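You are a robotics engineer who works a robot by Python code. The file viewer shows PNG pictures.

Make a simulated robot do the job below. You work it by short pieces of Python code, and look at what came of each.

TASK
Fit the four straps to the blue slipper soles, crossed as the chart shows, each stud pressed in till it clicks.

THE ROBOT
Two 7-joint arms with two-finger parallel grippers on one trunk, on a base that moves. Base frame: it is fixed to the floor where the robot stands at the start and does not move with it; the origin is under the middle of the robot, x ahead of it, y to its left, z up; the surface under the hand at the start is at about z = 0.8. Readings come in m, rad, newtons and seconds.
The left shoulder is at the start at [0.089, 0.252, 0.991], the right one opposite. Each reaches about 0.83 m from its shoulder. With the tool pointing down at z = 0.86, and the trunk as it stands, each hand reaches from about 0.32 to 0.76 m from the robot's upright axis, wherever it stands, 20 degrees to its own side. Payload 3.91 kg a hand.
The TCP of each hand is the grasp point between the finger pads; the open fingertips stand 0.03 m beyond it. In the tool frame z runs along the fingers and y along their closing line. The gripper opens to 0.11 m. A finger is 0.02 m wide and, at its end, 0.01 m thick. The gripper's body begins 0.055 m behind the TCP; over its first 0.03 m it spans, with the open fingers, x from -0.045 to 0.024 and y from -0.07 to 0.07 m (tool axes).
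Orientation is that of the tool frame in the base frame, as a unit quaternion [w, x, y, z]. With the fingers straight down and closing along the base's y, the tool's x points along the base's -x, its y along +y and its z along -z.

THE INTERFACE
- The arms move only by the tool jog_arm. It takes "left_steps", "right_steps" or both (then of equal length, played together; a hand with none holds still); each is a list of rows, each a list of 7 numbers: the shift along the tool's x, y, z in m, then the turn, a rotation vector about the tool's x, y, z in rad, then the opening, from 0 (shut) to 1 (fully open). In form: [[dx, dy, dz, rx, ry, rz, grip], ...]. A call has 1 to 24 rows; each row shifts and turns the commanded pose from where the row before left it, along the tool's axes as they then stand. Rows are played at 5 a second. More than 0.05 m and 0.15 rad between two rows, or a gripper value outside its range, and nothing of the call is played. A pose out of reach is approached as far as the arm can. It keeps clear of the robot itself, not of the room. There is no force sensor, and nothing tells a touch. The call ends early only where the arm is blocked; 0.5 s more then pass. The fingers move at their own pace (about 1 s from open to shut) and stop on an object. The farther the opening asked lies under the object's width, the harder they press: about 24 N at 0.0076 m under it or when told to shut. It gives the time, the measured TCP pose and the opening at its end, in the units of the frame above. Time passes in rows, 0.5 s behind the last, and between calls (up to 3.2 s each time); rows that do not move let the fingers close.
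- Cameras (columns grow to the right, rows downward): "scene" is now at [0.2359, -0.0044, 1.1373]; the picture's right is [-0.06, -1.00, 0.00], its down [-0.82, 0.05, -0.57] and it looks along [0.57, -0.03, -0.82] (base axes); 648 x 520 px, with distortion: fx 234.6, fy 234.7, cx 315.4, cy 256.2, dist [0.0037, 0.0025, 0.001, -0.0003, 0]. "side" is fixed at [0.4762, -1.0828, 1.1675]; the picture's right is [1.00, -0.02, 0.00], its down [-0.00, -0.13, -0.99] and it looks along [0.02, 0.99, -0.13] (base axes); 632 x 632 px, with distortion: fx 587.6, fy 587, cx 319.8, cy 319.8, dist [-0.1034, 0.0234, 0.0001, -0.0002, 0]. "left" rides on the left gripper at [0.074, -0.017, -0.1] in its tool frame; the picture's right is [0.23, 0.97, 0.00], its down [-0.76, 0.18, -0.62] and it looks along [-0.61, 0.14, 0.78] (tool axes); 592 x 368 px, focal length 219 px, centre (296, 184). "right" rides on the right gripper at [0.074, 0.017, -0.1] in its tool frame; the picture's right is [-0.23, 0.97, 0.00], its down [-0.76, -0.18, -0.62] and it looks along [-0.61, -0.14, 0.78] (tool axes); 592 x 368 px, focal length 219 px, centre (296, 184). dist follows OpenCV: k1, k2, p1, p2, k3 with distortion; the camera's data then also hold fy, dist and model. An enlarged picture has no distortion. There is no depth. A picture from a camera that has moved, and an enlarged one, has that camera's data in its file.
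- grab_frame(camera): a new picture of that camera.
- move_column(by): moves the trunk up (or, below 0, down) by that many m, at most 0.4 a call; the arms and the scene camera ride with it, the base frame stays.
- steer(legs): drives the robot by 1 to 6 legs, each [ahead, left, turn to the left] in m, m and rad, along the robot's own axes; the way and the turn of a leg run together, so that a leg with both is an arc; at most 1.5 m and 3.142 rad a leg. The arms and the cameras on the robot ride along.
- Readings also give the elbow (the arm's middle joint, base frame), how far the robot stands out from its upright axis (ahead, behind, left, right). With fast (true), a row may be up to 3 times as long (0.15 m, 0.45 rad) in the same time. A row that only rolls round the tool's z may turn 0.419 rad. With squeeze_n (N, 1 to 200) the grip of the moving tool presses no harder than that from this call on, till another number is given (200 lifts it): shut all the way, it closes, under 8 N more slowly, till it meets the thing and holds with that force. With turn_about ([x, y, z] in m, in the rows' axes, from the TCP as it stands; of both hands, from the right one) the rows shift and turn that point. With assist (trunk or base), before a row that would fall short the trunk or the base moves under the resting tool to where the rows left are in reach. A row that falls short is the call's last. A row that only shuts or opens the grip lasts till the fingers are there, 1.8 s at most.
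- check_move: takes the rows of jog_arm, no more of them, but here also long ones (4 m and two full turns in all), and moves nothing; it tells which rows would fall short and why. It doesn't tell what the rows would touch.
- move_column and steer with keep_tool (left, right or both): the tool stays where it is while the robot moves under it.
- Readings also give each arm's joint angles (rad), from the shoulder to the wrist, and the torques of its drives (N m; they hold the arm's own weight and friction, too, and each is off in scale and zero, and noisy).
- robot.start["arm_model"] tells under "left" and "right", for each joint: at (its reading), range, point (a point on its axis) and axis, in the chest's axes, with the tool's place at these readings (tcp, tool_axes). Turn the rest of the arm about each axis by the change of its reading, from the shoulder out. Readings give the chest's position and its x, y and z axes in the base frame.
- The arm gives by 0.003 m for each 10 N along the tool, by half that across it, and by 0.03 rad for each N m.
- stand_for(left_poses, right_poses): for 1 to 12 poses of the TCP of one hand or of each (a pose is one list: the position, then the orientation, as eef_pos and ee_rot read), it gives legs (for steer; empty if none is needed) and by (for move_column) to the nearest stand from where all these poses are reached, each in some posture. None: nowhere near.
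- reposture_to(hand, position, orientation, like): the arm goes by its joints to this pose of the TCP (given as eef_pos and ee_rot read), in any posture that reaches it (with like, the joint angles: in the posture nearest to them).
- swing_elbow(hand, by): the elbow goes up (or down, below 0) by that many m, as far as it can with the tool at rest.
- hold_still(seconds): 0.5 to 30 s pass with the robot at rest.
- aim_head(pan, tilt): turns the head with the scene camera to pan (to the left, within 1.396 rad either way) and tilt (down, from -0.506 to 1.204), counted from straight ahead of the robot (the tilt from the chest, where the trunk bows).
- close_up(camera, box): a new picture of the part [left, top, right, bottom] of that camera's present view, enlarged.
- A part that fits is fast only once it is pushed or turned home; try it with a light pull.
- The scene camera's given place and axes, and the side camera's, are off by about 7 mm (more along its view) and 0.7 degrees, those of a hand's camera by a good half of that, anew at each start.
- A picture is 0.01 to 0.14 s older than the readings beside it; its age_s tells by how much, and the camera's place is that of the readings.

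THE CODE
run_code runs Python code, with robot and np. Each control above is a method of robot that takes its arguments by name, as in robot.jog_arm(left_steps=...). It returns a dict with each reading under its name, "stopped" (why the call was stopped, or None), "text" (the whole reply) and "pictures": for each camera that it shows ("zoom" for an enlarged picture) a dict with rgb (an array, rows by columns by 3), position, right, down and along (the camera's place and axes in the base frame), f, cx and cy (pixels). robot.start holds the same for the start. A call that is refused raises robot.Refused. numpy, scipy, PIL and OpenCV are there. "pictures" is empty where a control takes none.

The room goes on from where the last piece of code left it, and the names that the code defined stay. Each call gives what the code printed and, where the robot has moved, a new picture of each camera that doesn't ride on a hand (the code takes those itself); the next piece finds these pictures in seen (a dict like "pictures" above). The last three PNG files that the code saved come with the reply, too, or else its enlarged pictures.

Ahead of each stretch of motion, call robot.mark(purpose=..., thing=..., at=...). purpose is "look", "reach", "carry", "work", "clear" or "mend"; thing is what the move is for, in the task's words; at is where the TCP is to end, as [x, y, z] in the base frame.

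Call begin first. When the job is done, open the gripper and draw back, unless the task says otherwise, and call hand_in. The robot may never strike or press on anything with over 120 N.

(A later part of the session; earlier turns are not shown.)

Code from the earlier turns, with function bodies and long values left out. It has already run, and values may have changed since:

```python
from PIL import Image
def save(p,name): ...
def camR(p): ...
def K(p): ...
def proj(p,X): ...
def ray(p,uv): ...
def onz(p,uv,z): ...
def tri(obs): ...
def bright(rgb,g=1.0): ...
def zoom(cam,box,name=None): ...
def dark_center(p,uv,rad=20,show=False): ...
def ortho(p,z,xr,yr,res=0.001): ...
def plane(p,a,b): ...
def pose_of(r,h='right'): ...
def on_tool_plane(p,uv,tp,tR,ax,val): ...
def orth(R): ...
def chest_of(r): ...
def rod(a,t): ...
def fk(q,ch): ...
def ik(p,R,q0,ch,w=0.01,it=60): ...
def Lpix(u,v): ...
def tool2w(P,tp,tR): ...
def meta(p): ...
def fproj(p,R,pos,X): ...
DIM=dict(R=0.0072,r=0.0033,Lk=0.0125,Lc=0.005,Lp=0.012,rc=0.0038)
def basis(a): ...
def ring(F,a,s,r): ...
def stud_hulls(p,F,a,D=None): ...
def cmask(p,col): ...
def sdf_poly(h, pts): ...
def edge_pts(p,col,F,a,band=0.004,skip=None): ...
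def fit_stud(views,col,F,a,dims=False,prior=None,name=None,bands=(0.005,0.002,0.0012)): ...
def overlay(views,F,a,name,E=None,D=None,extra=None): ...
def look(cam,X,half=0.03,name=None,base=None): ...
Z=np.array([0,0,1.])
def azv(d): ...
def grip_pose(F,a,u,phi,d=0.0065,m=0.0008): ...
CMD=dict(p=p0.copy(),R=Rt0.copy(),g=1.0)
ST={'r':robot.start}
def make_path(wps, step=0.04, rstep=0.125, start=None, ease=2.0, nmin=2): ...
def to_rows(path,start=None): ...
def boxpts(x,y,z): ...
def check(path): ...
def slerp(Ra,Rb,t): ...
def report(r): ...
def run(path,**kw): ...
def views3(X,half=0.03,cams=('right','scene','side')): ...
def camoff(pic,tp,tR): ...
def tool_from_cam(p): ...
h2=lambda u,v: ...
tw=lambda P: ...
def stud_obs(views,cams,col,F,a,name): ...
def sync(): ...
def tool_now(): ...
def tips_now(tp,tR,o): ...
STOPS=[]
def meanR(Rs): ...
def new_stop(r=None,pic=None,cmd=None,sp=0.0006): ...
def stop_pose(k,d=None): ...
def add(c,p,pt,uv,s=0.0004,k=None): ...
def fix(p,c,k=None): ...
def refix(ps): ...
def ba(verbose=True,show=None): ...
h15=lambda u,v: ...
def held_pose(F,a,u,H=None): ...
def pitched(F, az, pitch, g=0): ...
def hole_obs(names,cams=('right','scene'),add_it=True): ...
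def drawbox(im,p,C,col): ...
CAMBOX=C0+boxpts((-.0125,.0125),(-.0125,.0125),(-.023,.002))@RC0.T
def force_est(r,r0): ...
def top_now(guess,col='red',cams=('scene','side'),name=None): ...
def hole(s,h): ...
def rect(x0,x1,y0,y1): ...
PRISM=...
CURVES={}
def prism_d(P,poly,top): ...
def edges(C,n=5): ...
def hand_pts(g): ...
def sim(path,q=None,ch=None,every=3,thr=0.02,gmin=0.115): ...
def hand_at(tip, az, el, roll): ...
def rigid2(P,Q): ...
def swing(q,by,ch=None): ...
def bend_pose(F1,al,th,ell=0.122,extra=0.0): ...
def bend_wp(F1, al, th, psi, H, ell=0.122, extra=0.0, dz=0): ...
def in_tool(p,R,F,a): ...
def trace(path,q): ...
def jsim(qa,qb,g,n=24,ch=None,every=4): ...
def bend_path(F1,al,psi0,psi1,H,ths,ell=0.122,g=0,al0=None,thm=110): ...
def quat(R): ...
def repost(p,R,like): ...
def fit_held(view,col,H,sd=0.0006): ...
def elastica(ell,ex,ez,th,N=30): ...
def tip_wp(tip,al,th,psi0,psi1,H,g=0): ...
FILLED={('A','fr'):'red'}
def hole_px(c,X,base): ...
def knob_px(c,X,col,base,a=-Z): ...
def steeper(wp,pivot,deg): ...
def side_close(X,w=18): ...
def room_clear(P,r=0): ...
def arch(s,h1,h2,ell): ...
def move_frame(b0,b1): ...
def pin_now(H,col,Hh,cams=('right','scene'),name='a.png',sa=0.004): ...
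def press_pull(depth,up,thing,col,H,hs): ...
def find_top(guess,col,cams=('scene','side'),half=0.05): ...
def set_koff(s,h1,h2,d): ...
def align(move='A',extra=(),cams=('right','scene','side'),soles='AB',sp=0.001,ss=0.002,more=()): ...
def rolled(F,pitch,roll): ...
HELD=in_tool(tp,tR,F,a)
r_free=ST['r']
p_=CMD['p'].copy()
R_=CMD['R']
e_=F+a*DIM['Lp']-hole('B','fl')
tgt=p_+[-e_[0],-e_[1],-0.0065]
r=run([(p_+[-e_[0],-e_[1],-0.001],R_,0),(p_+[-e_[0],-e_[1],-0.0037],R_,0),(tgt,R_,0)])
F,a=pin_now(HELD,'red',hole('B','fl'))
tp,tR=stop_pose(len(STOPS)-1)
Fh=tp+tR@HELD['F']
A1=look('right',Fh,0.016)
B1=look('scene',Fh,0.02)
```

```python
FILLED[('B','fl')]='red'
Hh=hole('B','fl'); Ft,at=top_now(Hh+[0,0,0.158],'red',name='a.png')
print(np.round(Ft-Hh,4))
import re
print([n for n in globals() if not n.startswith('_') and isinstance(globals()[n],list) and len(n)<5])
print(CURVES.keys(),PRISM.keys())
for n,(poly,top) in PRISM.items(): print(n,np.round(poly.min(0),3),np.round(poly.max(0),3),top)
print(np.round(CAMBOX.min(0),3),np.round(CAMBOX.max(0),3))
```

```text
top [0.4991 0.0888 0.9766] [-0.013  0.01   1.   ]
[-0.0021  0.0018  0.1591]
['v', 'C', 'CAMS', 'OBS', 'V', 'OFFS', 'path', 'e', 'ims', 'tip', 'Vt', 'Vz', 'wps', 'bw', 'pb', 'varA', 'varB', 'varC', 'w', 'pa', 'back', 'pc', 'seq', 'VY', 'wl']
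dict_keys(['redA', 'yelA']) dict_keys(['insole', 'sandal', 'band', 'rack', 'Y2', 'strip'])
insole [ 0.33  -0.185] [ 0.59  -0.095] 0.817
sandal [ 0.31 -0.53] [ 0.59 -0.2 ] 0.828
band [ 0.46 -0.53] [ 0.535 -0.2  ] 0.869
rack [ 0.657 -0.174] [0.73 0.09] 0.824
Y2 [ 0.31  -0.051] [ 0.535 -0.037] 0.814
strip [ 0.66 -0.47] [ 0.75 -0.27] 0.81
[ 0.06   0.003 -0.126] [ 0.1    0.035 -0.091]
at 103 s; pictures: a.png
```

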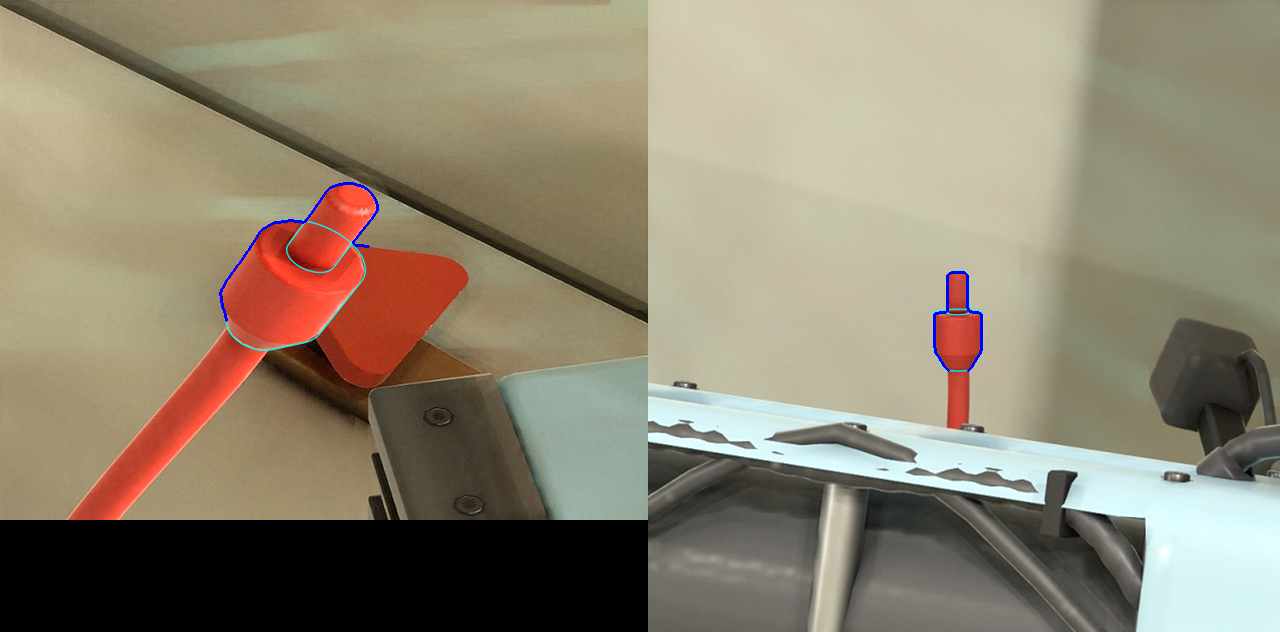

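```python
Hh=hole('B','fl'); Ft0=Hh+[-0.0005,0.0005,0.154]
CURVES['stalk']=(np.array([Hh+[0,0,z] for z in np.linspace(0.0,0.166,18)]),0.005)
def plan_roll(az,phi=72,G=0.3,d=0.0098,m=0.0025):
    p0=CMD['p']+[0,0,-0.005]; R0=CMD['R']; z0=R0[:,2]; tip0=p0+0.03*z0
    az0=np.degrees(np.arctan2(z0[1],z0[0])); el0=-np.degrees(np.arcsin(z0[2]))
    pg,Rg=grip_pose(Ft0,Z,-azv(az),phi,d,m); tipg=pg+0.03*Rg[:,2]
    pre=(pg-0.028*Rg[:,2],Rg,G)
    w=[(p0-0.028*z0,R0,G)]
    for f,(dz,el,roll) in zip((0.25,0.5,0.75),((0.05,22,40),(0.095,10,90),(0.125,-6,140))):
        a_=az0+(az-az0)*f; w.append(hand_at(Hh-azv(a_)*0.028+[0,0,dz],a_,el,roll)+(G,))
    w.append(pre)
    return (p0,R0),w,(pg,Rg)
for az in (122,128):
    (p0,R0),w,(pg,Rg)=plan_roll(az)
    pa=make_path(w,rstep=0.149,start=(p0,R0,0.3),ease=1.2); print('az',az,len(pa),np.round(pg,3))
    q=sim(pa+[(pg,Rg,0.3)],every=5)
    H=in_tool(pg,Rg,Ft0,Z)
    cs=CURVES.pop('stalk')
    for al0 in (None,205):
        bw,tw=bend_path(Hh,229.3,az,130,H,[20,45,70,95,120,140],ell=0.122,al0=al0)
        bw.append(tip_wp(hole('B','rr')+[0,0,0.0065],229.3,165,az,130,H))
        pb=make_path(bw,rstep=0.149,start=(pg,Rg,0),ease=1.5); print(' al0',al0,len(pb),'tw',round(tw,1)); q2=sim(pb,q,every=6)
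    CURVES['stalk']=cs
```

```text
az 122 24 [0.512 0.069 0.95 ]
0 [0.522 0.055 0.849] [ 2.13  1.2  -1.68  2.22 -0.78  0.64 -1.09] el [ 0.6  -0.39  0.98] wr [ 0.62 -0.08  0.94] 
5 [0.532 0.04  0.878] [ 2.21  1.27 -1.72  2.21 -0.57  0.67 -0.58] el [ 0.58 -0.41  0.99] wr [ 0.63 -0.11  0.95] 
10 [0.532 0.039 0.911] [ 2.25  1.3  -1.76  2.21 -0.28  0.66 -0.09] el [ 0.58 -0.42  0.99] wr [ 0.63 -0.12  0.95] 
15 [0.532 0.038 0.934] [ 2.22  1.31 -1.78  2.19  0.07  0.7   0.29] el [ 0.58 -0.42  0.99] wr [ 0.64 -0.12  0.94] 
20 [0.53  0.041 0.941] [ 2.16  1.28 -1.83  2.19  0.41  0.76  0.62] el [ 0.58 -0.41  0.98] wr [ 0.63 -0.12  0.9 ] 
24 [0.512 0.069 0.95 ] [ 2.12  1.17 -1.82  2.21  0.62  0.74  0.75] el [ 0.6  -0.38  0.97] wr [ 0.61 -0.08  0.89] 
{('finger', 'soleB'): (0.009, 0), ('finger', 'stalk'): (0.012, 24), ('cam', 'table'): (0.012, 23), ('wrist', 'table'): (0.038, 23), ('wrist', 'rack'): (0.024, 23), ('fore', 'table'): (0.038, 23), ('fore', 'band'): (0.029, 23), ('cam', 'soleB'): (0.016, 24), ('cam', 'Y2'): (0.004, 23), ('fore', 'sandal'): (0.026, 23), ('fore', 'rack'): (0.024, 23), ('wrist', 'insole'): (0.028, 23), ('fore', 'insole'): (0.025, 23)}
 al0 None 21 tw 26.6
0 [0.511 0.067 0.95 ] [ 2.11  1.17 -1.82  2.2   0.6   0.77  0.71] el [ 0.6  -0.38  0.97] wr [ 0.61 -0.08  0.89] 
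6 [0.484 0.035 0.933] [ 2.02  1.08 -1.73  2.05  0.25  1.15  0.15] el [ 0.61 -0.36  0.95] wr [ 0.64 -0.06  0.87] 
12 [0.467 0.014 0.9  ] [ 2.03  1.11 -1.64  2.07 -0.16  1.19 -0.38] el [ 0.61 -0.36  0.96] wr [ 0.64 -0.06  0.91] 
18 [0.461 0.008 0.862] [ 1.97  1.26 -1.55  2.27 -0.51  0.9  -0.97] el [ 0.58 -0.41  0.96] wr [ 0.6  -0.1   0.92] 
20 [0.461 0.008 0.857] [ 1.93  1.3  -1.54  2.32 -0.56  0.8  -1.13] el [ 0.57 -0.42  0.96] wr [ 0.59 -0.11  0.92] 
{('cam', 'table'): (0.01, 3), ('cam', 'soleB'): (0.004, 3), ('wrist', 'table'): (0.026, 4), ('wrist', 'insole'): (0.024, 2), ('wrist', 'rack'): (0.009, 5), ('fore', 'table'): (0.025, 4), ('fore', 'insole'): (0.017, 3), ('fore', 'sandal'): (0.027, 4), ('fore', 'band'): (0.023, 20), ('fore', 'rack'): (0.008, 6), ('upper', 'band'): (0.039, 6), ('body', 'Y2'): (0.017, 20), ('finger', 'soleB'): (0.016, 20)}
 al0 205 21 tw 26.6
0 [0.51  0.068 0.95 ] [ 2.13  1.17 -1.82  2.2   0.59  0.75  0.73] el [ 0.6  -0.38  0.97] wr [ 0.61 -0.08  0.89] 
6 [0.478 0.039 0.936] [ 2.1   1.13 -1.76  2.12  0.19  1.01  0.23] el [ 0.61 -0.37  0.97] wr [ 0.63 -0.07  0.9 ] 
12 [0.466 0.014 0.9  ] [ 2.05  1.11 -1.66  2.08 -0.15  1.17 -0.38] el [ 0.61 -0.36  0.96] wr [ 0.64 -0.06  0.91] 
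18 [0.461 0.008 0.862] [ 1.99  1.26 -1.57  2.27 -0.51  0.89 -0.98] el [ 0.58 -0.41  0.96] wr [ 0.6  -0.1   0.92] 
20 [0.461 0.008 0.857] [ 1.95  1.3  -1.56  2.32 -0.56  0.8  -1.14] el [ 0.57 -0.42  0.96] wr [ 0.59 -0.11  0.92] 
{('cam', 'soleB'): (0.016, 0), ('wrist', 'insole'): (0.034, 0), ('wrist', 'rack'): (0.034, 7), ('fore', 'insole'): (0.031, 0), ('fore', 'sandal'): (0.036, 0), ('fore', 'band'): (0.024, 20), ('fore', 'rack'): (0.031, 7), ('body', 'Y2'): (0.017, 20), ('finger', 'soleB'): (0.016, 20)}
az 128 24 [0.514 0.07  0.95 ]
0 [0.522 0.055 0.849] [ 2.13  1.2  -1.68  2.22 -0.78  0.64 -1.09] el [ 0.6  -0.39  0.98] wr [ 0.62 -0.08  0.94] 
5 [0.533 0.041 0.878] [ 2.21  1.26 -1.72  2.19 -0.55  0.7  -0.59] el [ 0.59 -0.41  0.99] wr [ 0.63 -0.1   0.95] 
10 [0.535 0.04  0.911] [ 2.25  1.28 -1.76  2.17 -0.27  0.72 -0.1 ] el [ 0.58 -0.41  0.99] wr [ 0.64 -0.11  0.95] 
15 [0.536 0.041 0.934] [ 2.23  1.27 -1.79  2.13  0.07  0.78  0.3 ] el [ 0.58 -0.41  0.99] wr [ 0.65 -0.11  0.93] 
20 [0.534 0.044 0.941] [ 2.19  1.22 -1.85  2.11  0.37  0.87  0.69] el [ 0.59 -0.4   0.98] wr [ 0.65 -0.1   0.9 ] 
24 [0.514 0.07  0.95 ] [ 2.17  1.13 -1.86  2.13  0.54  0.85  0.86] el [ 0.61 -0.37  0.98] wr [ 0.63 -0.07  0.89] 
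{('finger', 'soleB'): (0.009, 0), ('finger', 'stalk'): (0.012, 24), ('cam', 'table'): (0.012, 23), ('wrist', 'table'): (0.038, 23), ('wrist', 'rack'): (0.016, 23), ('fore', 'table'): (0.038, 23), ('cam', 'soleB'): (0.015, 24), ('cam', 'Y2'): (0.016, 23), ('fore', 'sandal'): (0.036, 23), ('fore', 'rack'): (0.018, 23), ('wrist', 'insole'): (0.039, 23), ('fore', 'insole'): (0.034, 23)}
 al0 None 21 tw 20.6
0 [0.513 0.068 0.95 ] [ 2.16  1.12 -1.86  2.13  0.53  0.87  0.82] el [ 0.61 -0.37  0.98] wr [ 0.63 -0.07  0.89] 
6 [0.485 0.035 0.934] [ 2.07  1.07 -1.75  2.03  0.21  1.17  0.22] el [ 0.61 -0.35  0.96] wr [ 0.65 -0.05  0.89] 
12 [0.467 0.013 0.901] [ 2.06  1.11 -1.65  2.09 -0.18  1.17 -0.34] el [ 0.61 -0.36  0.97] wr [ 0.64 -0.06  0.92] 
18 [0.461 0.007 0.862] [ 1.98  1.27 -1.57  2.28 -0.52  0.88 -0.96] el [ 0.58 -0.41  0.96] wr [ 0.6  -0.1   0.92] 
20 [0.461 0.007 0.857] [ 1.94  1.31 -1.55  2.33 -0.57  0.79 -1.13] el [ 0.57 -0.42  0.96] wr [ 0.59 -0.12  0.92] 
{('cam', 'table'): (0.014, 3), ('cam', 'soleB'): (0.009, 3), ('wrist', 'table'): (0.036, 3), ('wrist', 'insole'): (0.038, 1), ('wrist', 'rack'): (0.016, 4), ('fore', 'table'): (0.035, 3), ('fore', 'insole'): (0.029, 2), ('fore', 'sandal'): (0.039, 3), ('fore', 'band'): (0.023, 20), ('fore', 'rack'): (0.015, 5), ('body', 'Y2'): (0.018, 20), ('finger', 'soleB'): (0.016, 20)}
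 al0 205 21 tw 20.6
0 [0.512 0.069 0.95 ] [ 2.17  1.13 -1.86  2.13  0.51  0.85  0.84] el [ 0.61 -0.37  0.98] wr [ 0.63 -0.07  0.89] 
6 [0.479 0.04  0.937] [ 2.15  1.11 -1.78  2.1   0.14  1.04  0.31] el [ 0.61 -0.36  0.98] wr [ 0.64 -0.06  0.91] 
12 [0.466 0.014 0.901] [ 2.09  1.12 -1.67  2.1  -0.18  1.15 -0.34] el [ 0.61 -0.37  0.97] wr [ 0.64 -0.06  0.92] 
18 [0.461 0.007 0.862] [ 2.    1.27 -1.59  2.28 -0.51  0.88 -0.97] el [ 0.58 -0.41  0.97] wr [ 0.6  -0.1   0.92] 
20 [0.461 0.007 0.857] [ 1.96  1.31 -1.57  2.33 -0.56  0.79 -1.13] el [ 0.57 -0.42  0.96] wr [ 0.59 -0.12  0.92] 
{('cam', 'soleB'): (0.016, 0), ('wrist', 'insole'): (0.039, 20), ('wrist', 'rack'): (0.032, 0), ('fore', 'insole'): (0.037, 0), ('fore', 'band'): (0.024, 20), ('fore', 'rack'): (0.031, 0), ('body', 'Y2'): (0.018, 20), ('finger', 'soleB'): (0.016, 20)}
at 103 s; pictures: none, as the robot has not moved
```

```python
az=127
(p0,R0),w,(pg,Rg)=plan_roll(az)
tipg=pg+0.03*Rg[:,2]
w[-2]=hand_at(Hh-azv(126)*0.028+[0,0,0.122],126,-1,138)+(0.3,)
w[-1]=hand_at(tipg-azv(az)*0.026+[0,0,-0.002],az,-14,179.5)+(0.3,)
pa=make_path(w,rstep=0.149,start=(p0,R0,0.3),ease=1.2); print(len(pa))
q=sim(pa+[(pg,Rg,0.3)],every=4,thr=0.03)
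print(np.round(w[-1][1],2),np.round(Rg,2))
sv=dict(CMD); CMD.update(p=p0,R=R0,g=0.3); check(pa); CMD.update(sv)
```

```text
24
0 [0.522 0.056 0.849] [ 2.13  1.2  -1.68  2.22 -0.78  0.64 -1.09] el [ 0.6  -0.39  0.98] wr [ 0.62 -0.08  0.94] 
4 [0.533 0.041 0.874] [ 2.2   1.26 -1.71  2.2  -0.6   0.69 -0.7 ] el [ 0.59 -0.41  0.99] wr [ 0.63 -0.1   0.95] 
8 [0.534 0.04  0.898] [ 2.24  1.27 -1.74  2.18 -0.39  0.71 -0.29] el [ 0.58 -0.41  0.99] wr [ 0.64 -0.11  0.95] 
12 [0.535 0.04  0.921] [ 2.25  1.28 -1.77  2.16 -0.14  0.72  0.06] el [ 0.58 -0.41  0.99] wr [ 0.64 -0.11  0.95] 
16 [0.535 0.04  0.935] [ 2.27  1.28 -1.82  2.15  0.07  0.75  0.44] el [ 0.58 -0.41  0.99] wr [ 0.65 -0.11  0.94] 
20 [0.533 0.043 0.946] [ 2.26  1.25 -1.87  2.14  0.28  0.81  0.8 ] el [ 0.59 -0.4   0.99] wr [ 0.65 -0.11  0.92] 
24 [0.514 0.07  0.95 ] [ 2.16  1.14 -1.85  2.15  0.55  0.83  0.84] el [ 0.61 -0.37  0.98] wr [ 0.62 -0.07  0.89] 
{('finger', 'table'): (0.027, 0), ('finger', 'soleB'): (0.009, 0), ('finger', 'stalk'): (0.012, 24), ('cam', 'table'): (0.021, 24), ('wrist', 'rack'): (0.032, 24), ('cam', 'Y2'): (0.025, 23), ('cam', 'soleB'): (0.015, 24), ('fore', 'rack'): (0.03, 24), ('wrist', 'insole'): (0.039, 24), ('fore', 'insole'): (0.034, 24)}
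[[-0.14 -0.8  -0.58]
 [ 0.2  -0.6   0.77]
 [-0.97 -0.01  0.24]] [[-0.19 -0.8  -0.57]
 [ 0.25 -0.6   0.76]
 [-0.95  0.    0.31]]
every row is in reach
at 103 s; pictures: scene, side
```

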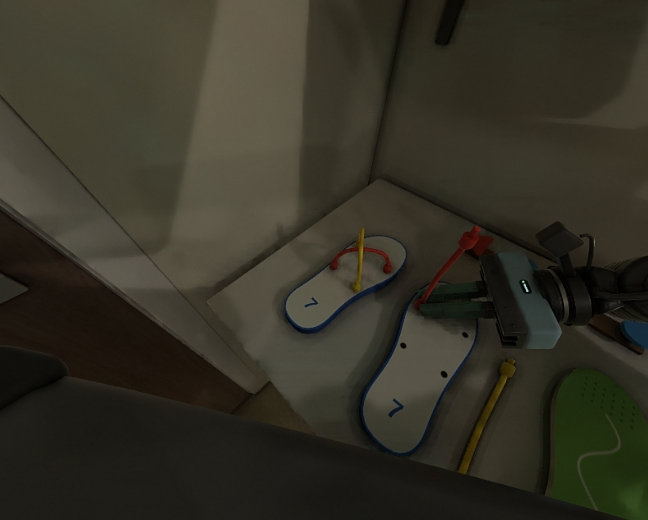

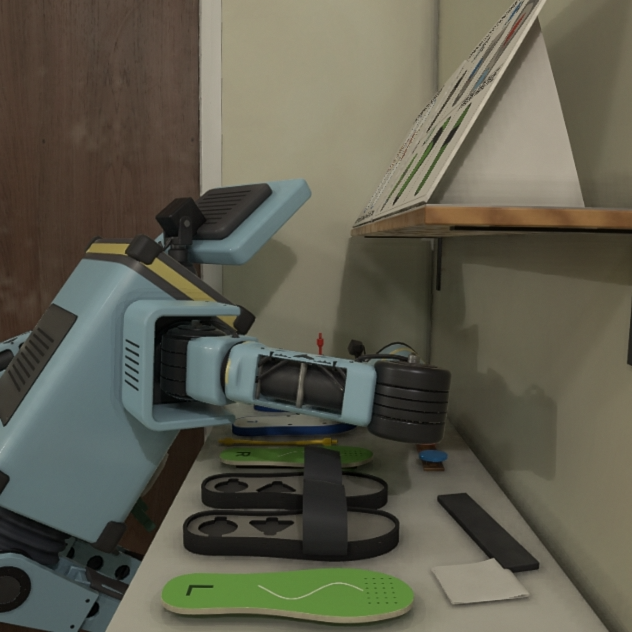

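```python
robot.mark(purpose="clear",thing="red strap",at=[float(x) for x in p0])
r=run([(p0+[0,0,0.002],R0,0),(p0,R0,0),(p0,R0,0.3)])
robot.mark(purpose="reach",thing="red strap's free stud",at=[float(x) for x in pa[-1][0]])
r=run(pa)
k=new_stop(cmd=CMD['p']); tp,tR=align('B')
Ft,at=top_now(hole('B','fl')+[0,0,0.154],'red',cams=('right','scene','side'),name='a.png'); print(np.round(Ft-hole('B','fl'),4), 'tool-cmd',np.round((tp-CMD['p'])*1000,1))
```

```text
t 103.5 stopped None pos [0.5138, 0.0682, 0.8414] err mm [ 0.2  0.4 -1. ] rot err [ 0. -0.  0.] open 0.0327
 q [2.124, 1.162, -1.696, 2.218, -0.813, 0.599, -1.066] elbow [0.6028, -0.3766, 0.9728] tau [11.24, 0.09, 7.48, 0.83, 0.45, -0.56, -0.16] chest [0.1583, -0.0151, 1.0034]
t 108.8 stopped None pos [0.5299, 0.0477, 0.9494] err mm [ 0.1 -1.1 -0.8] rot err [-0.002  0.001 -0.003] open 0.0327
 q [2.234, 1.215, -1.897, 2.128, 0.436, 0.86, 0.97] elbow [0.5914, -0.3948, 0.9853] tau [11.3, -0.94, 7.63, 0.98, 0.64, 0.52, -0.09] chest [0.1583, -0.015, 1.0033]
used (sigmas) [('scene', 'Afr', [0.5, -1.2]), ('scene', 'Arl', [0.6, -2.1]), ('scene', 'Arr', [0.7, -1.6]), ('scene', 'Bfl', [0.4, 0.1]), ('scene', 'Bfr', [-0.2, 0.1]), ('scene', 'Brl', [0.1, 0.1]), ('scene', 'Brr', [-0.0, -0.2])] []
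stop corr [0. 0. 0. 0. 0. 0.] sole shift [-0.8  0.6  0. ] {'B': ([-1.3, -0.1], -0.1)}
top [0.4993 0.0905 0.9716] [0.007 0.026 1.   ]
[-0.0011  0.0029  0.1541] tool-cmd [ 0.  -0.6 -0.5]
at 109 s; pictures: scene, side, a.png
```

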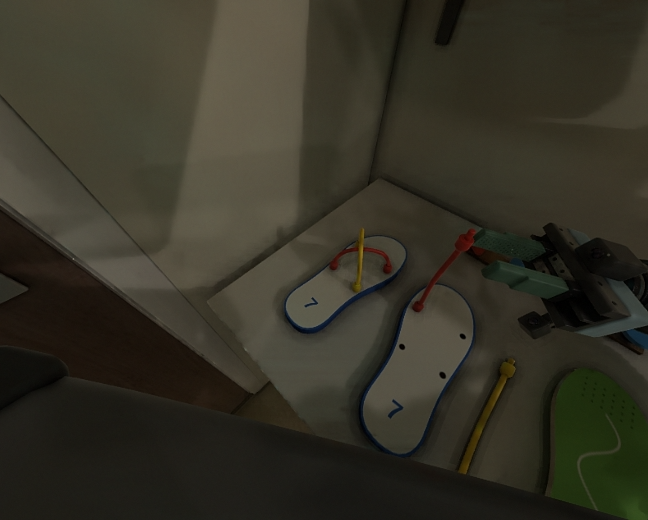

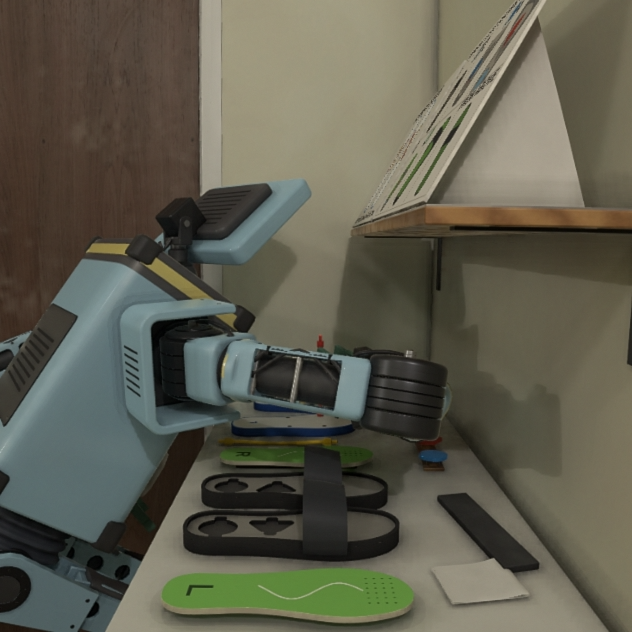

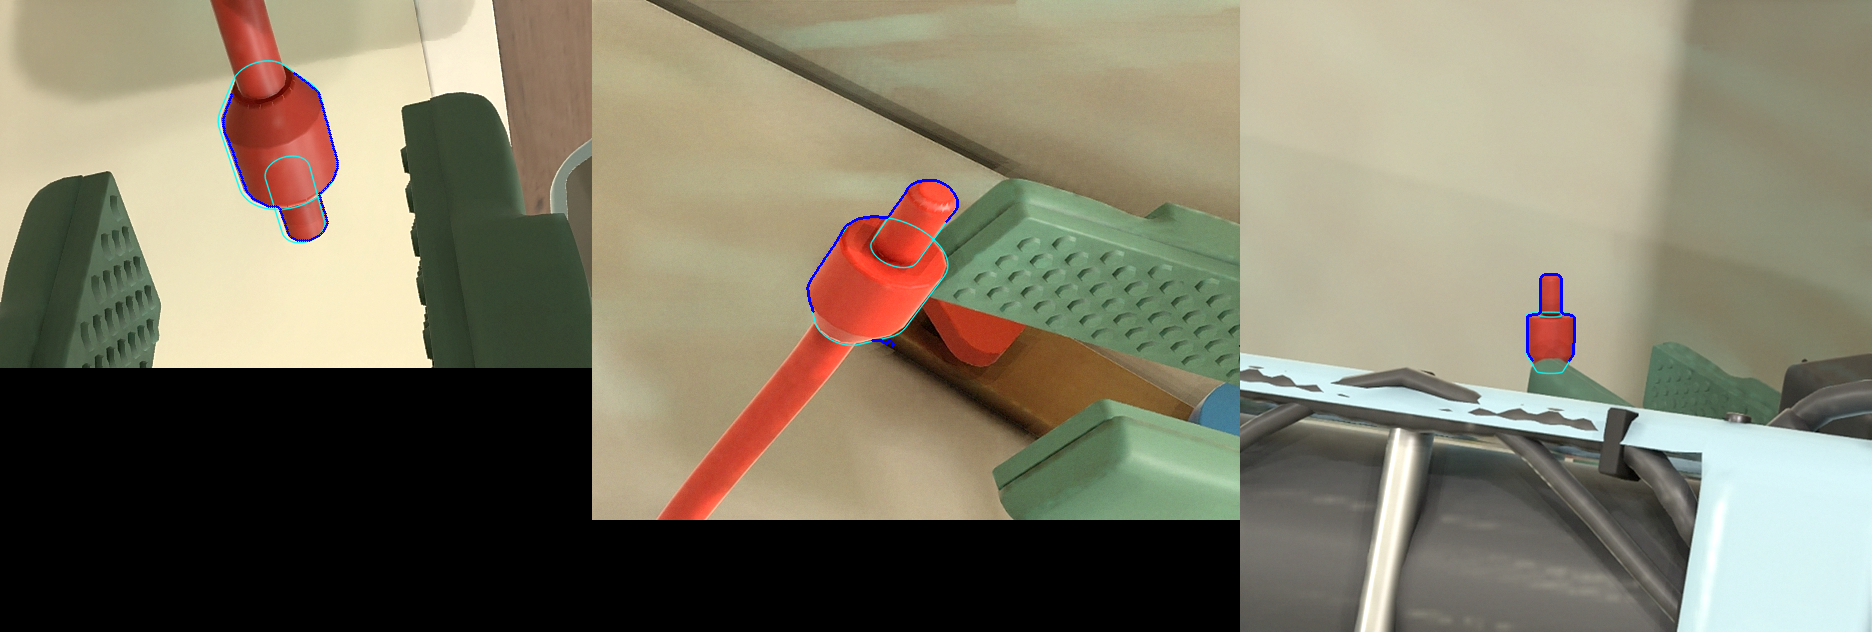

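```python
pg,Rg=grip_pose(Ft,at,-azv(127),72,0.0098,0.0025)
pg=pg+[0,0.0003,0.0004]
pth=make_path([(pg,Rg,0.3)],step=0.015,ease=1.2); print(len(pth)); sim(pth,every=0,thr=0.03)
robot.mark(purpose="reach",thing="red strap's free stud",at=[float(x) for x in pg])
r=run(pth+[(pg,Rg,0)])
k=new_stop(cmd=CMD['p']); tp,tR=stop_pose(k)
Vt=views3(Ft,0.02,('right','scene','side'))
F,a=fit_stud(Vt,'red',Ft,at,name='a.png',prior=lambda FF,aa:np.r_[(aa-at)/0.03,(tR.T@(FF-tp))[1]/0.0003],bands=(0.003,0.0012))
H2=in_tool(tp,tR,F,a); print(np.round(F,4),np.round(a,3),{k_:np.round(v,4) for k_,v in H2.items()}, {k_:np.round(v,4) for k_,v in in_tool(pg,Rg,Ft,at).items()})
```

```text
4
{('finger', 'stalk'): (0.011, 3), ('cam', 'table'): (0.023, 3), ('cam', 'Y2'): (0.021, 1), ('cam', 'soleB'): (0.016, 3), ('wrist', 'rack'): (0.036, 1), ('fore', 'insole'): (0.037, 3), ('fore', 'rack'): (0.034, 3)}
t 110.5 stopped None pos [0.5131, 0.0722, 0.949] err mm [ 0.9 -0.6 -2.1] rot err [ 0.003  0.001 -0.003] open 0.013
 q [2.157, 1.14, -1.845, 2.149, 0.543, 0.808, 0.873] elbow [0.606, -0.3698, 0.9763] tau [11.89, 0.01, 7.51, 1.37, 0.55, 0.5, -0.1] chest [0.1583, -0.015, 1.0033]
[0.499  0.0909 0.9713] [0.085 0.009 0.996] {'F': array([-0.0137,  0.0003,  0.0283]), 'a': array([-0.9659, -0.0521,  0.2537])} {'F': array([-0.0132,  0.0002,  0.027 ]), 'a': array([-0.9511, -0.    ,  0.309 ])}
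at 111 s; pictures: scene, side, a.png
```

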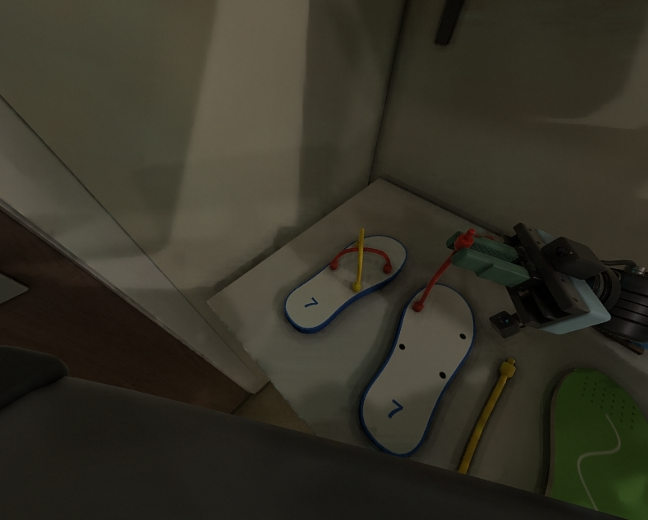

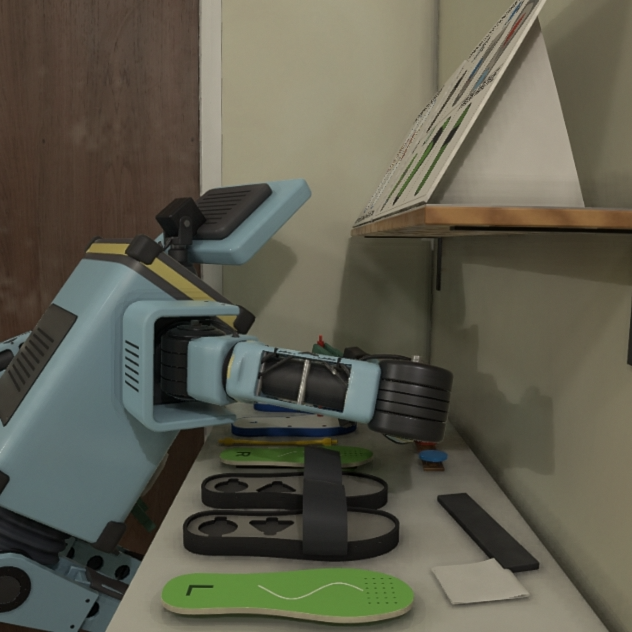

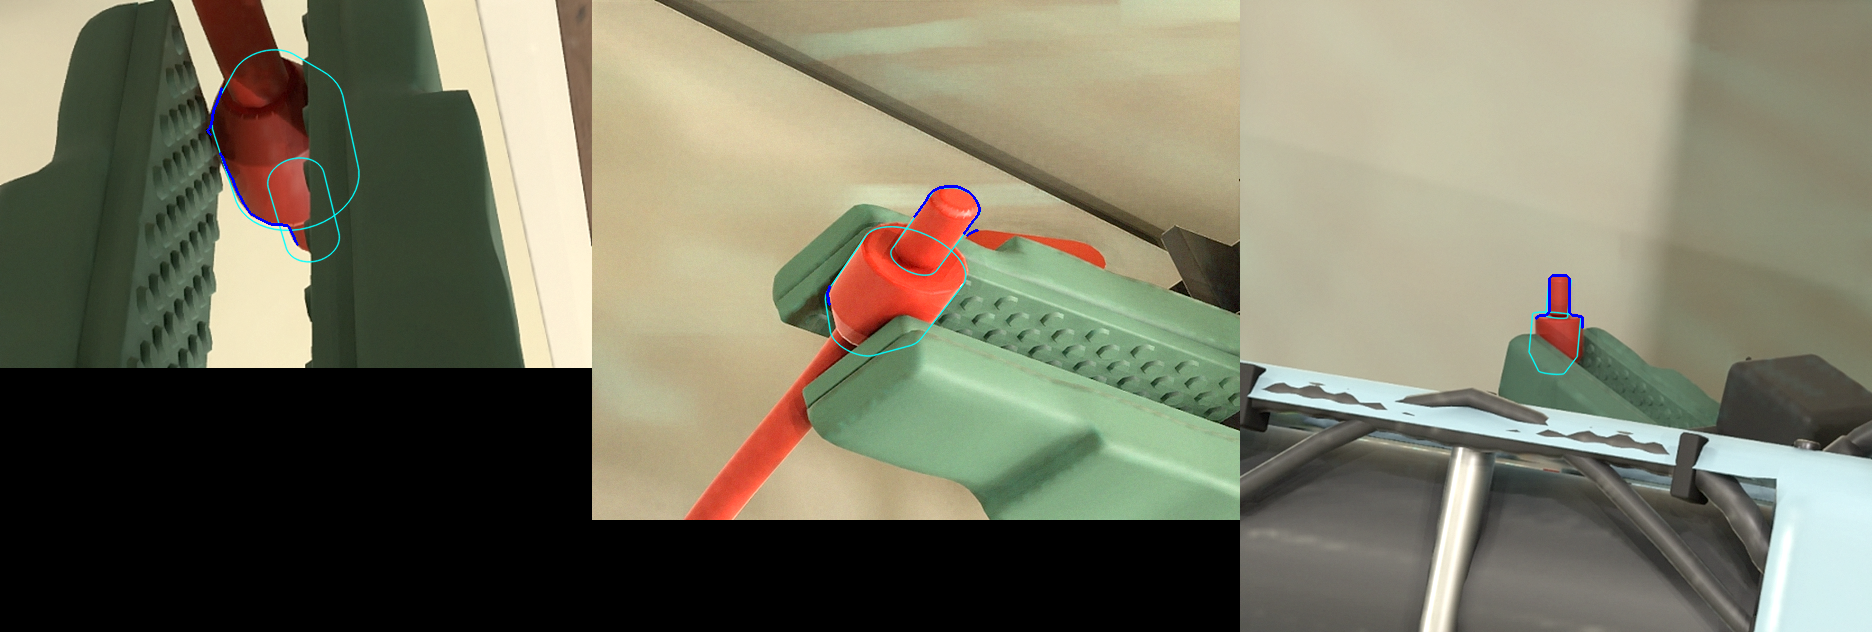

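```python
F,a=fit_stud(Vt,'red',Ft,at,name='a.png',prior=lambda FF,aa:np.r_[(aa-at)/0.003,(tR.T@(FF-tp))[1]/0.0002],bands=(0.002,0.001))
H2=in_tool(tp,tR,F,a); print(np.round(F,4),np.round(a,3),{k_:np.round(v,4) for k_,v in H2.items()})
H2['a'][1]=0; H2['a']/=np.linalg.norm(H2['a']); H2['F'][1]=0
cs=CURVES.pop('stalk',None)
Hh=hole('B','fl'); Hr=hole('B','rr'); al=np.degrees(np.arctan2(*(Hr-Hh)[1::-1]))%360; print(al,np.linalg.norm(Hr-Hh))
bw,tw=bend_path(Hh,al,127,130,H2,[20,45,70,95,120,140],ell=0.122,al0=205)
bw.append(tip_wp(Hr+[0,0,0.0065],al,165,127,130,H2))
pb=make_path(bw,rstep=0.149,ease=1.5); print(len(pb),'tw',round(tw,1)); q2=sim(pb,every=4,thr=0.03)
for p,R,g in pb[::2]: 
    Fx=p+R@H2['F']; print(np.round((Fx+R@H2['a']*DIM['Lp']-Hr)*1000),np.round(np.degrees(np.arccos((R@H2['a'])[2]))),np.round(np.linalg.norm(Fx-0.016*(R@H2['a'])-Hh-[0,0,.016]),3))
# hook-in and press poses
hk=[steeper(tip_wp(Hr+[0,0,dz],al,th,127,130,H2),Hr+[0,0,dz],3*min(1,i/4)) for i,(dz,th) in enumerate([(.0045,166),(.002,167),(0,169),(-.0018,172),(-.0035,176),(-.0055,179),(-.007,180),(-.0118,180),(-.013,180)])]
sim(hk,q2,every=0,thr=0.03)
check(pb)
```

```text
[0.499  0.0909 0.9713] [0.082 0.017 0.996] {'F': array([-0.0137,  0.0003,  0.0282]), 'a': array([-0.9637, -0.0546,  0.2613])}
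229.1761133787287 0.09233811478243945
22 tw 21.4
0 [0.511 0.071 0.951] [ 2.17  1.14 -1.85  2.15  0.51  0.8   0.86] el [ 0.61 -0.37  0.98] wr [ 0.62 -0.07  0.9 ] 
4 [0.49  0.051 0.946] [ 2.19  1.15 -1.81  2.14  0.25  0.9   0.58] el [ 0.6  -0.37  0.98] wr [ 0.63 -0.07  0.92] 
8 [0.474 0.031 0.929] [ 2.13  1.14 -1.74  2.12  0.06  1.03  0.15] el [ 0.6  -0.37  0.97] wr [ 0.63 -0.07  0.91] 
12 [0.467 0.015 0.905] [ 2.07  1.14 -1.67  2.11 -0.13  1.11 -0.28] el [ 0.6  -0.37  0.97] wr [ 0.64 -0.07  0.91] 
16 [0.462 0.007 0.878] [ 2.03  1.21 -1.62  2.19 -0.34  1.01 -0.7 ] el [ 0.59 -0.39  0.96] wr [ 0.62 -0.09  0.92] 
20 [0.461 0.007 0.857] [ 1.93  1.31 -1.56  2.31 -0.49  0.8  -1.16] el [ 0.57 -0.42  0.96] wr [ 0.59 -0.12  0.91] 
21 [0.461 0.007 0.856] [ 1.92  1.32 -1.56  2.32 -0.5   0.77 -1.21] el [ 0.57 -0.42  0.96] wr [ 0.59 -0.12  0.91] 
{('body', 'table'): (0.027, 21), ('cam', 'table'): (0.024, 0), ('cam', 'Y2'): (0.029, 0), ('cam', 'soleB'): (0.018, 0), ('wrist', 'insole'): (0.032, 21), ('wrist', 'rack'): (0.038, 0), ('wrist', 'Y2'): (0.038, 21), ('fore', 'insole'): (0.039, 0), ('fore', 'sandal'): (0.039, 21), ('fore', 'band'): (0.018, 21), ('fore', 'rack'): (0.036, 0), ('body', 'Y2'): (0.013, 21), ('body', 'soleB'): (0.026, 19), ('finger', 'soleB'): (0.016, 21)}
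[ 56.  71. 166.] 2.0 0.123
[ 37.  57. 163.] 17.0 0.121
[ 20.  41. 154.] 33.0 0.12
[  6.  25. 142.] 49.0 0.118
[ -4.  10. 125.] 65.0 0.116
[ -9.  -2. 105.] 81.0 0.112
[-12. -11.  83.] 98.0 0.108
[-13. -15.  61.] 114.0 0.103
[-11. -13.  39.] 130.0 0.097
[-7. -8. 21.] 146.0 0.092
[-1. -1.  8.] 162.0 0.087
{('finger', 'table'): (0.019, 8), ('finger', 'Y2'): (0.022, 8), ('finger', 'soleB'): (0.001, 8), ('body', 'table'): (0.014, 8), ('body', 'insole'): (0.01, 8), ('body', 'Y2'): (-0.0, 8), ('body', 'soleB'): (0.026, 1), ('wrist', 'table'): (0.032, 8), ('wrist', 'insole'): (0.015, 8), ('wrist', 'band'): (0.032, 8), ('wrist', 'Y2'): (0.029, 8), ('fore', 'sandal'): (0.023, 8), ('fore', 'band'): (-0.004, 8), ('upper', 'band'): (0.038, 8), ('fore', 'insole'): (0.031, 8)}
every row is in reach
at 111 s; pictures: scene, side, a.png
```

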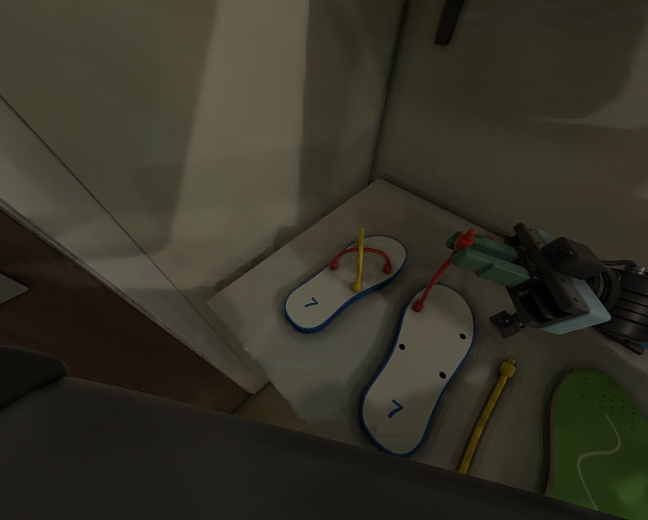

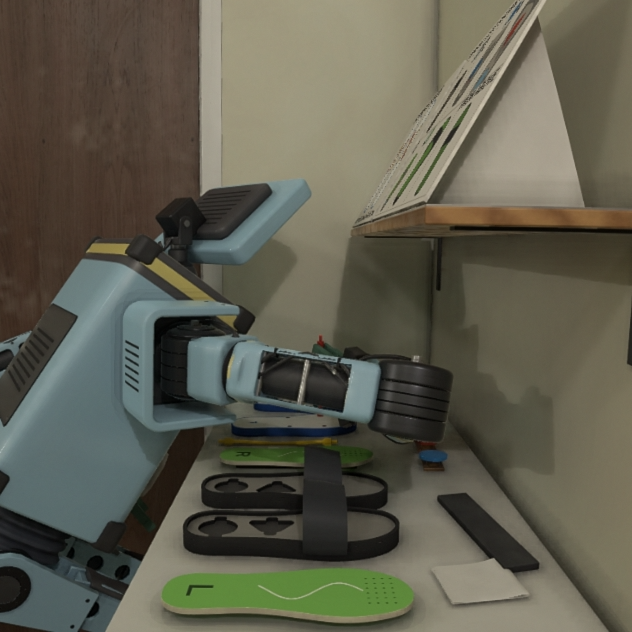

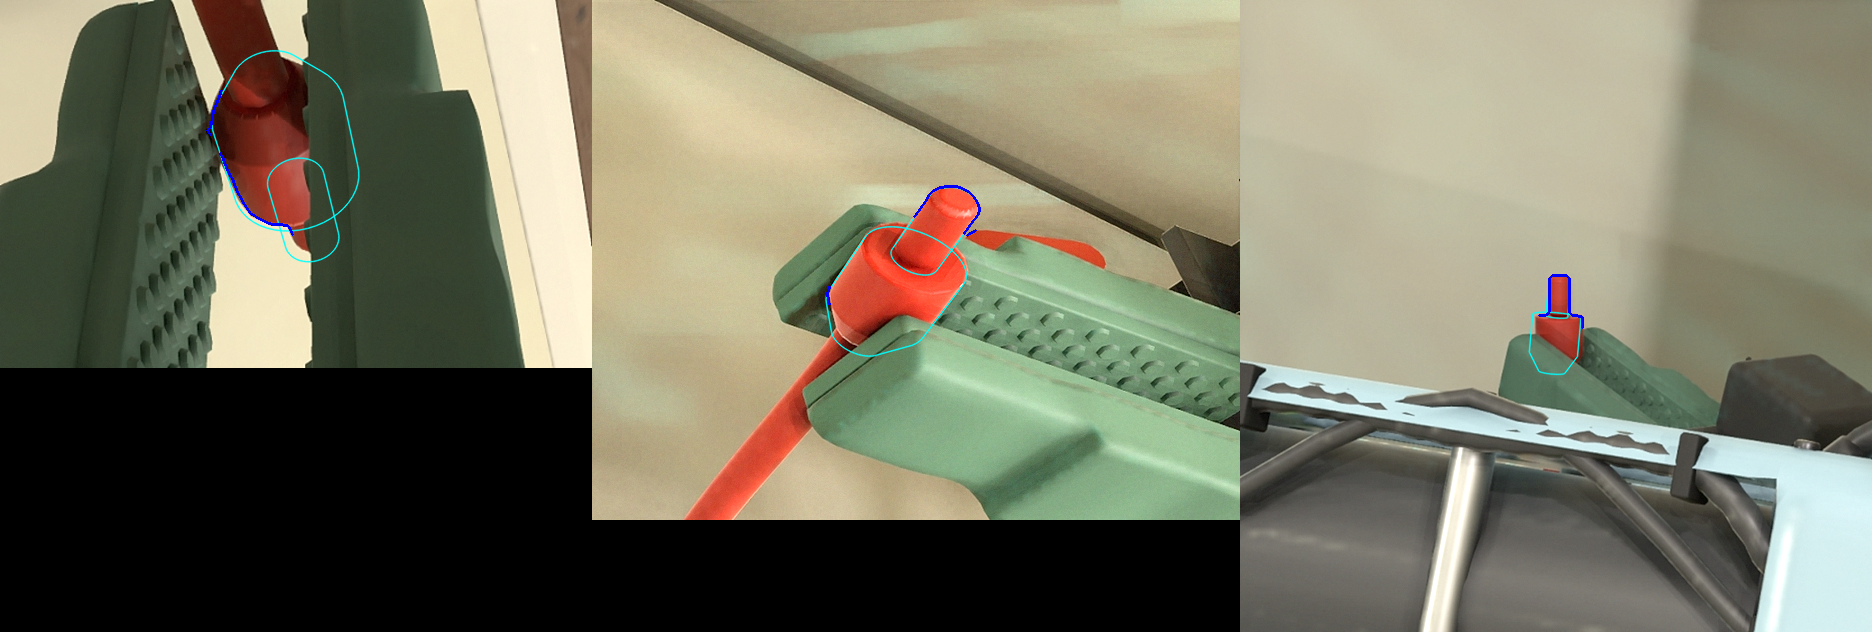

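```python
F,a=fit_stud(Vt,'red',Ft,at,name='a.png',prior=lambda FF,aa:np.r_[(aa-at)/0.0001,(tR.T@(FF-tp))[1]/0.0002],bands=(0.002,0.001))
H2=in_tool(tp,tR,F,a); print(np.round(F,4),np.round(a,3),{k_:np.round(v,4) for k_,v in H2.items()})
H2['a'][1]=0; H2['a']/=np.linalg.norm(H2['a']); H2['F'][1]=0
HK=[(.0045,166),(.002,167),(0,169),(-.0018,172),(-.0035,176),(-.0055,179),(-.007,180)]
for ps1 in (124,130,136,142):
  for sw in (0,0.04):
    q0=np.array(ST['r']['right_joint angles']); q0=swing(q0,sw) if sw else q0
    bw,tw=bend_path(Hh,al,127,ps1,H2,[20,45,70,95,120,140],ell=0.122,al0=205)
    bw.append(tip_wp(Hr+[0,0,0.0065],al,165,127,ps1,H2))
    pb=make_path(bw,rstep=0.149,ease=1.5); print('psi1',ps1,'swing',sw,len(pb),'tw',round(tw,1))
    hk=[steeper(tip_wp(Hr+[0,0,dz],al,th,127,ps1,H2),Hr+[0,0,dz],3*min(1,i/4)) for i,(dz,th) in enumerate(HK+[(-.0118,180),(-.013,180)])]
    q2=sim(pb+hk,q0,every=0,thr=0.02); print('   ',np.round(q2,2),np.round(fk(q2,chest_of(ST['r']))[2][[3,5]],3).tolist())
```

```text
[0.4991 0.0907 0.9714] [0.007 0.026 1.   ] {'F': array([-0.0139,  0.0003,  0.0281]), 'a': array([-0.9501,  0.    ,  0.3119])}
psi1 124 swing 0 22 tw 27.4
{('finger', 'table'): (0.019, 30), ('body', 'table'): (0.019, 30), ('cam', 'soleB'): (0.017, 0), ('wrist', 'insole'): (0.023, 30), ('wrist', 'band'): (0.023, 30), ('wrist', 'rack'): (0.037, 0), ('wrist', 'Y2'): (0.039, 30), ('fore', 'insole'): (0.037, 0), ('fore', 'sandal'): (0.031, 30), ('fore', 'band'): (-0.007, 30), ('fore', 'rack'): (0.034, 0), ('body', 'insole'): (0.014, 30), ('body', 'Y2'): (0.005, 30), ('finger', 'soleB'): (0.001, 30)}
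    [ 1.91  1.42 -1.61  2.48 -0.75  0.53 -1.25] [[0.549, -0.449, 0.967], [0.551, -0.146, 0.908]]
psi1 124 swing 0.04 22 tw 27.4
{('finger', 'table'): (0.019, 30), ('body', 'table'): (0.019, 30), ('cam', 'soleB'): (0.017, 0), ('wrist', 'insole'): (0.023, 30), ('wrist', 'band'): (0.023, 30), ('wrist', 'rack'): (0.037, 0), ('wrist', 'Y2'): (0.039, 30), ('fore', 'sandal'): (0.033, 30), ('fore', 'band'): (-0.005, 30), ('fore', 'rack'): (0.039, 0), ('body', 'insole'): (0.014, 30), ('body', 'Y2'): (0.005, 30), ('finger', 'soleB'): (0.001, 30)}
    [ 2.22  1.41 -1.95  2.48 -0.66  0.49 -1.33] [[0.553, -0.446, 0.982], [0.551, -0.146, 0.908]]
psi1 130 swing 0 21 tw 21.4
{('finger', 'table'): (0.019, 29), ('body', 'table'): (0.019, 29), ('cam', 'soleB'): (0.017, 0), ('wrist', 'insole'): (0.023, 29), ('wrist', 'band'): (0.038, 29), ('wrist', 'rack'): (0.037, 0), ('wrist', 'Y2'): (0.034, 29), ('fore', 'insole'): (0.037, 0), ('fore', 'sandal'): (0.033, 29), ('fore', 'band'): (0.003, 29), ('fore', 'rack'): (0.034, 0), ('body', 'insole'): (0.016, 29), ('body', 'Y2'): (0.005, 29), ('finger', 'soleB'): (0.001, 29)}
    [ 1.89  1.37 -1.56  2.42 -0.69  0.64 -1.32] [[0.559, -0.437, 0.962], [0.567, -0.134, 0.908]]
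psi1 130 swing 0.04 21 tw 21.4
{('finger', 'table'): (0.019, 29), ('body', 'table'): (0.019, 29), ('cam', 'soleB'): (0.017, 0), ('wrist', 'insole'): (0.023, 29), ('wrist', 'band'): (0.038, 29), ('wrist', 'rack'): (0.037, 0), ('wrist', 'Y2'): (0.034, 29), ('fore', 'sandal'): (0.035, 29), ('fore', 'band'): (0.005, 29), ('fore', 'rack'): (0.039, 0), ('body', 'insole'): (0.016, 29), ('body', 'Y2'): (0.005, 29), ('finger', 'soleB'): (0.001, 29)}
    [ 2.19  1.36 -1.89  2.42 -0.59  0.6  -1.41] [[0.564, -0.434, 0.981], [0.567, -0.134, 0.908]]
psi1 136 swing 0 21 tw 15.4
{('finger', 'table'): (0.019, 29), ('body', 'table'): (0.019, 29), ('cam', 'soleB'): (0.017, 0), ('wrist', 'insole'): (0.025, 29), ('wrist', 'rack'): (0.035, 10), ('wrist', 'Y2'): (0.03, 29), ('fore', 'insole'): (0.037, 0), ('fore', 'sandal'): (0.036, 29), ('fore', 'band'): (0.01, 29), ('fore', 'rack'): (0.031, 10), ('upper', 'band'): (0.039, 28), ('body', 'Y2'): (0.005, 29), ('finger', 'soleB'): (0.001, 29)}
    [ 1.87  1.32 -1.53  2.35 -0.65  0.76 -1.37] [[0.569, -0.424, 0.957], [0.582, -0.12, 0.908]]
psi1 136 swing 0.04 21 tw 15.4
{('finger', 'table'): (0.019, 29), ('body', 'table'): (0.019, 29), ('cam', 'soleB'): (0.017, 0), ('wrist', 'insole'): (0.025, 29), ('wrist', 'rack'): (0.035, 10), ('wrist', 'Y2'): (0.03, 29), ('fore', 'band'): (0.017, 29), ('fore', 'rack'): (0.036, 10), ('body', 'Y2'): (0.005, 29), ('finger', 'soleB'): (0.001, 29)}
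    [ 2.17  1.31 -1.85  2.35 -0.55  0.71 -1.47] [[0.575, -0.42, 0.98], [0.582, -0.12, 0.908]]
psi1 142 swing 0 21 tw 9.4
{('finger', 'table'): (0.019, 29), ('body', 'table'): (0.019, 29), ('cam', 'soleB'): (0.017, 0), ('wrist', 'insole'): (0.028, 29), ('wrist', 'rack'): (0.025, 11), ('wrist', 'Y2'): (0.028, 29), ('fore', 'insole'): (0.037, 10), ('fore', 'sandal'): (0.035, 29), ('fore', 'band'): (0.018, 29), ('fore', 'rack'): (0.021, 11), ('body', 'soleB'): (0.013, 17), ('body', 'Y2'): (0.005, 29), ('upper', 'band'): (0.036, 22), ('finger', 'soleB'): (0.001, 29)}
    [ 1.87  1.26 -1.49  2.29 -0.63  0.87 -1.41] [[0.58, -0.409, 0.951], [0.596, -0.104, 0.908]]
psi1 142 swing 0.04 21 tw 9.4
{('finger', 'table'): (0.019, 29), ('body', 'table'): (0.019, 29), ('cam', 'soleB'): (0.017, 0), ('wrist', 'insole'): (0.028, 29), ('wrist', 'rack'): (0.025, 11), ('wrist', 'Y2'): (0.028, 29), ('fore', 'band'): (0.025, 29), ('fore', 'rack'): (0.026, 11), ('body', 'soleB'): (0.013, 17), ('body', 'Y2'): (0.005, 29), ('finger', 'soleB'): (0.001, 29)}
    [ 2.15  1.25 -1.82  2.29 -0.52  0.82 -1.51] [[0.586, -0.405, 0.978], [0.596, -0.104, 0.908]]
at 111 s; pictures: a.png
```

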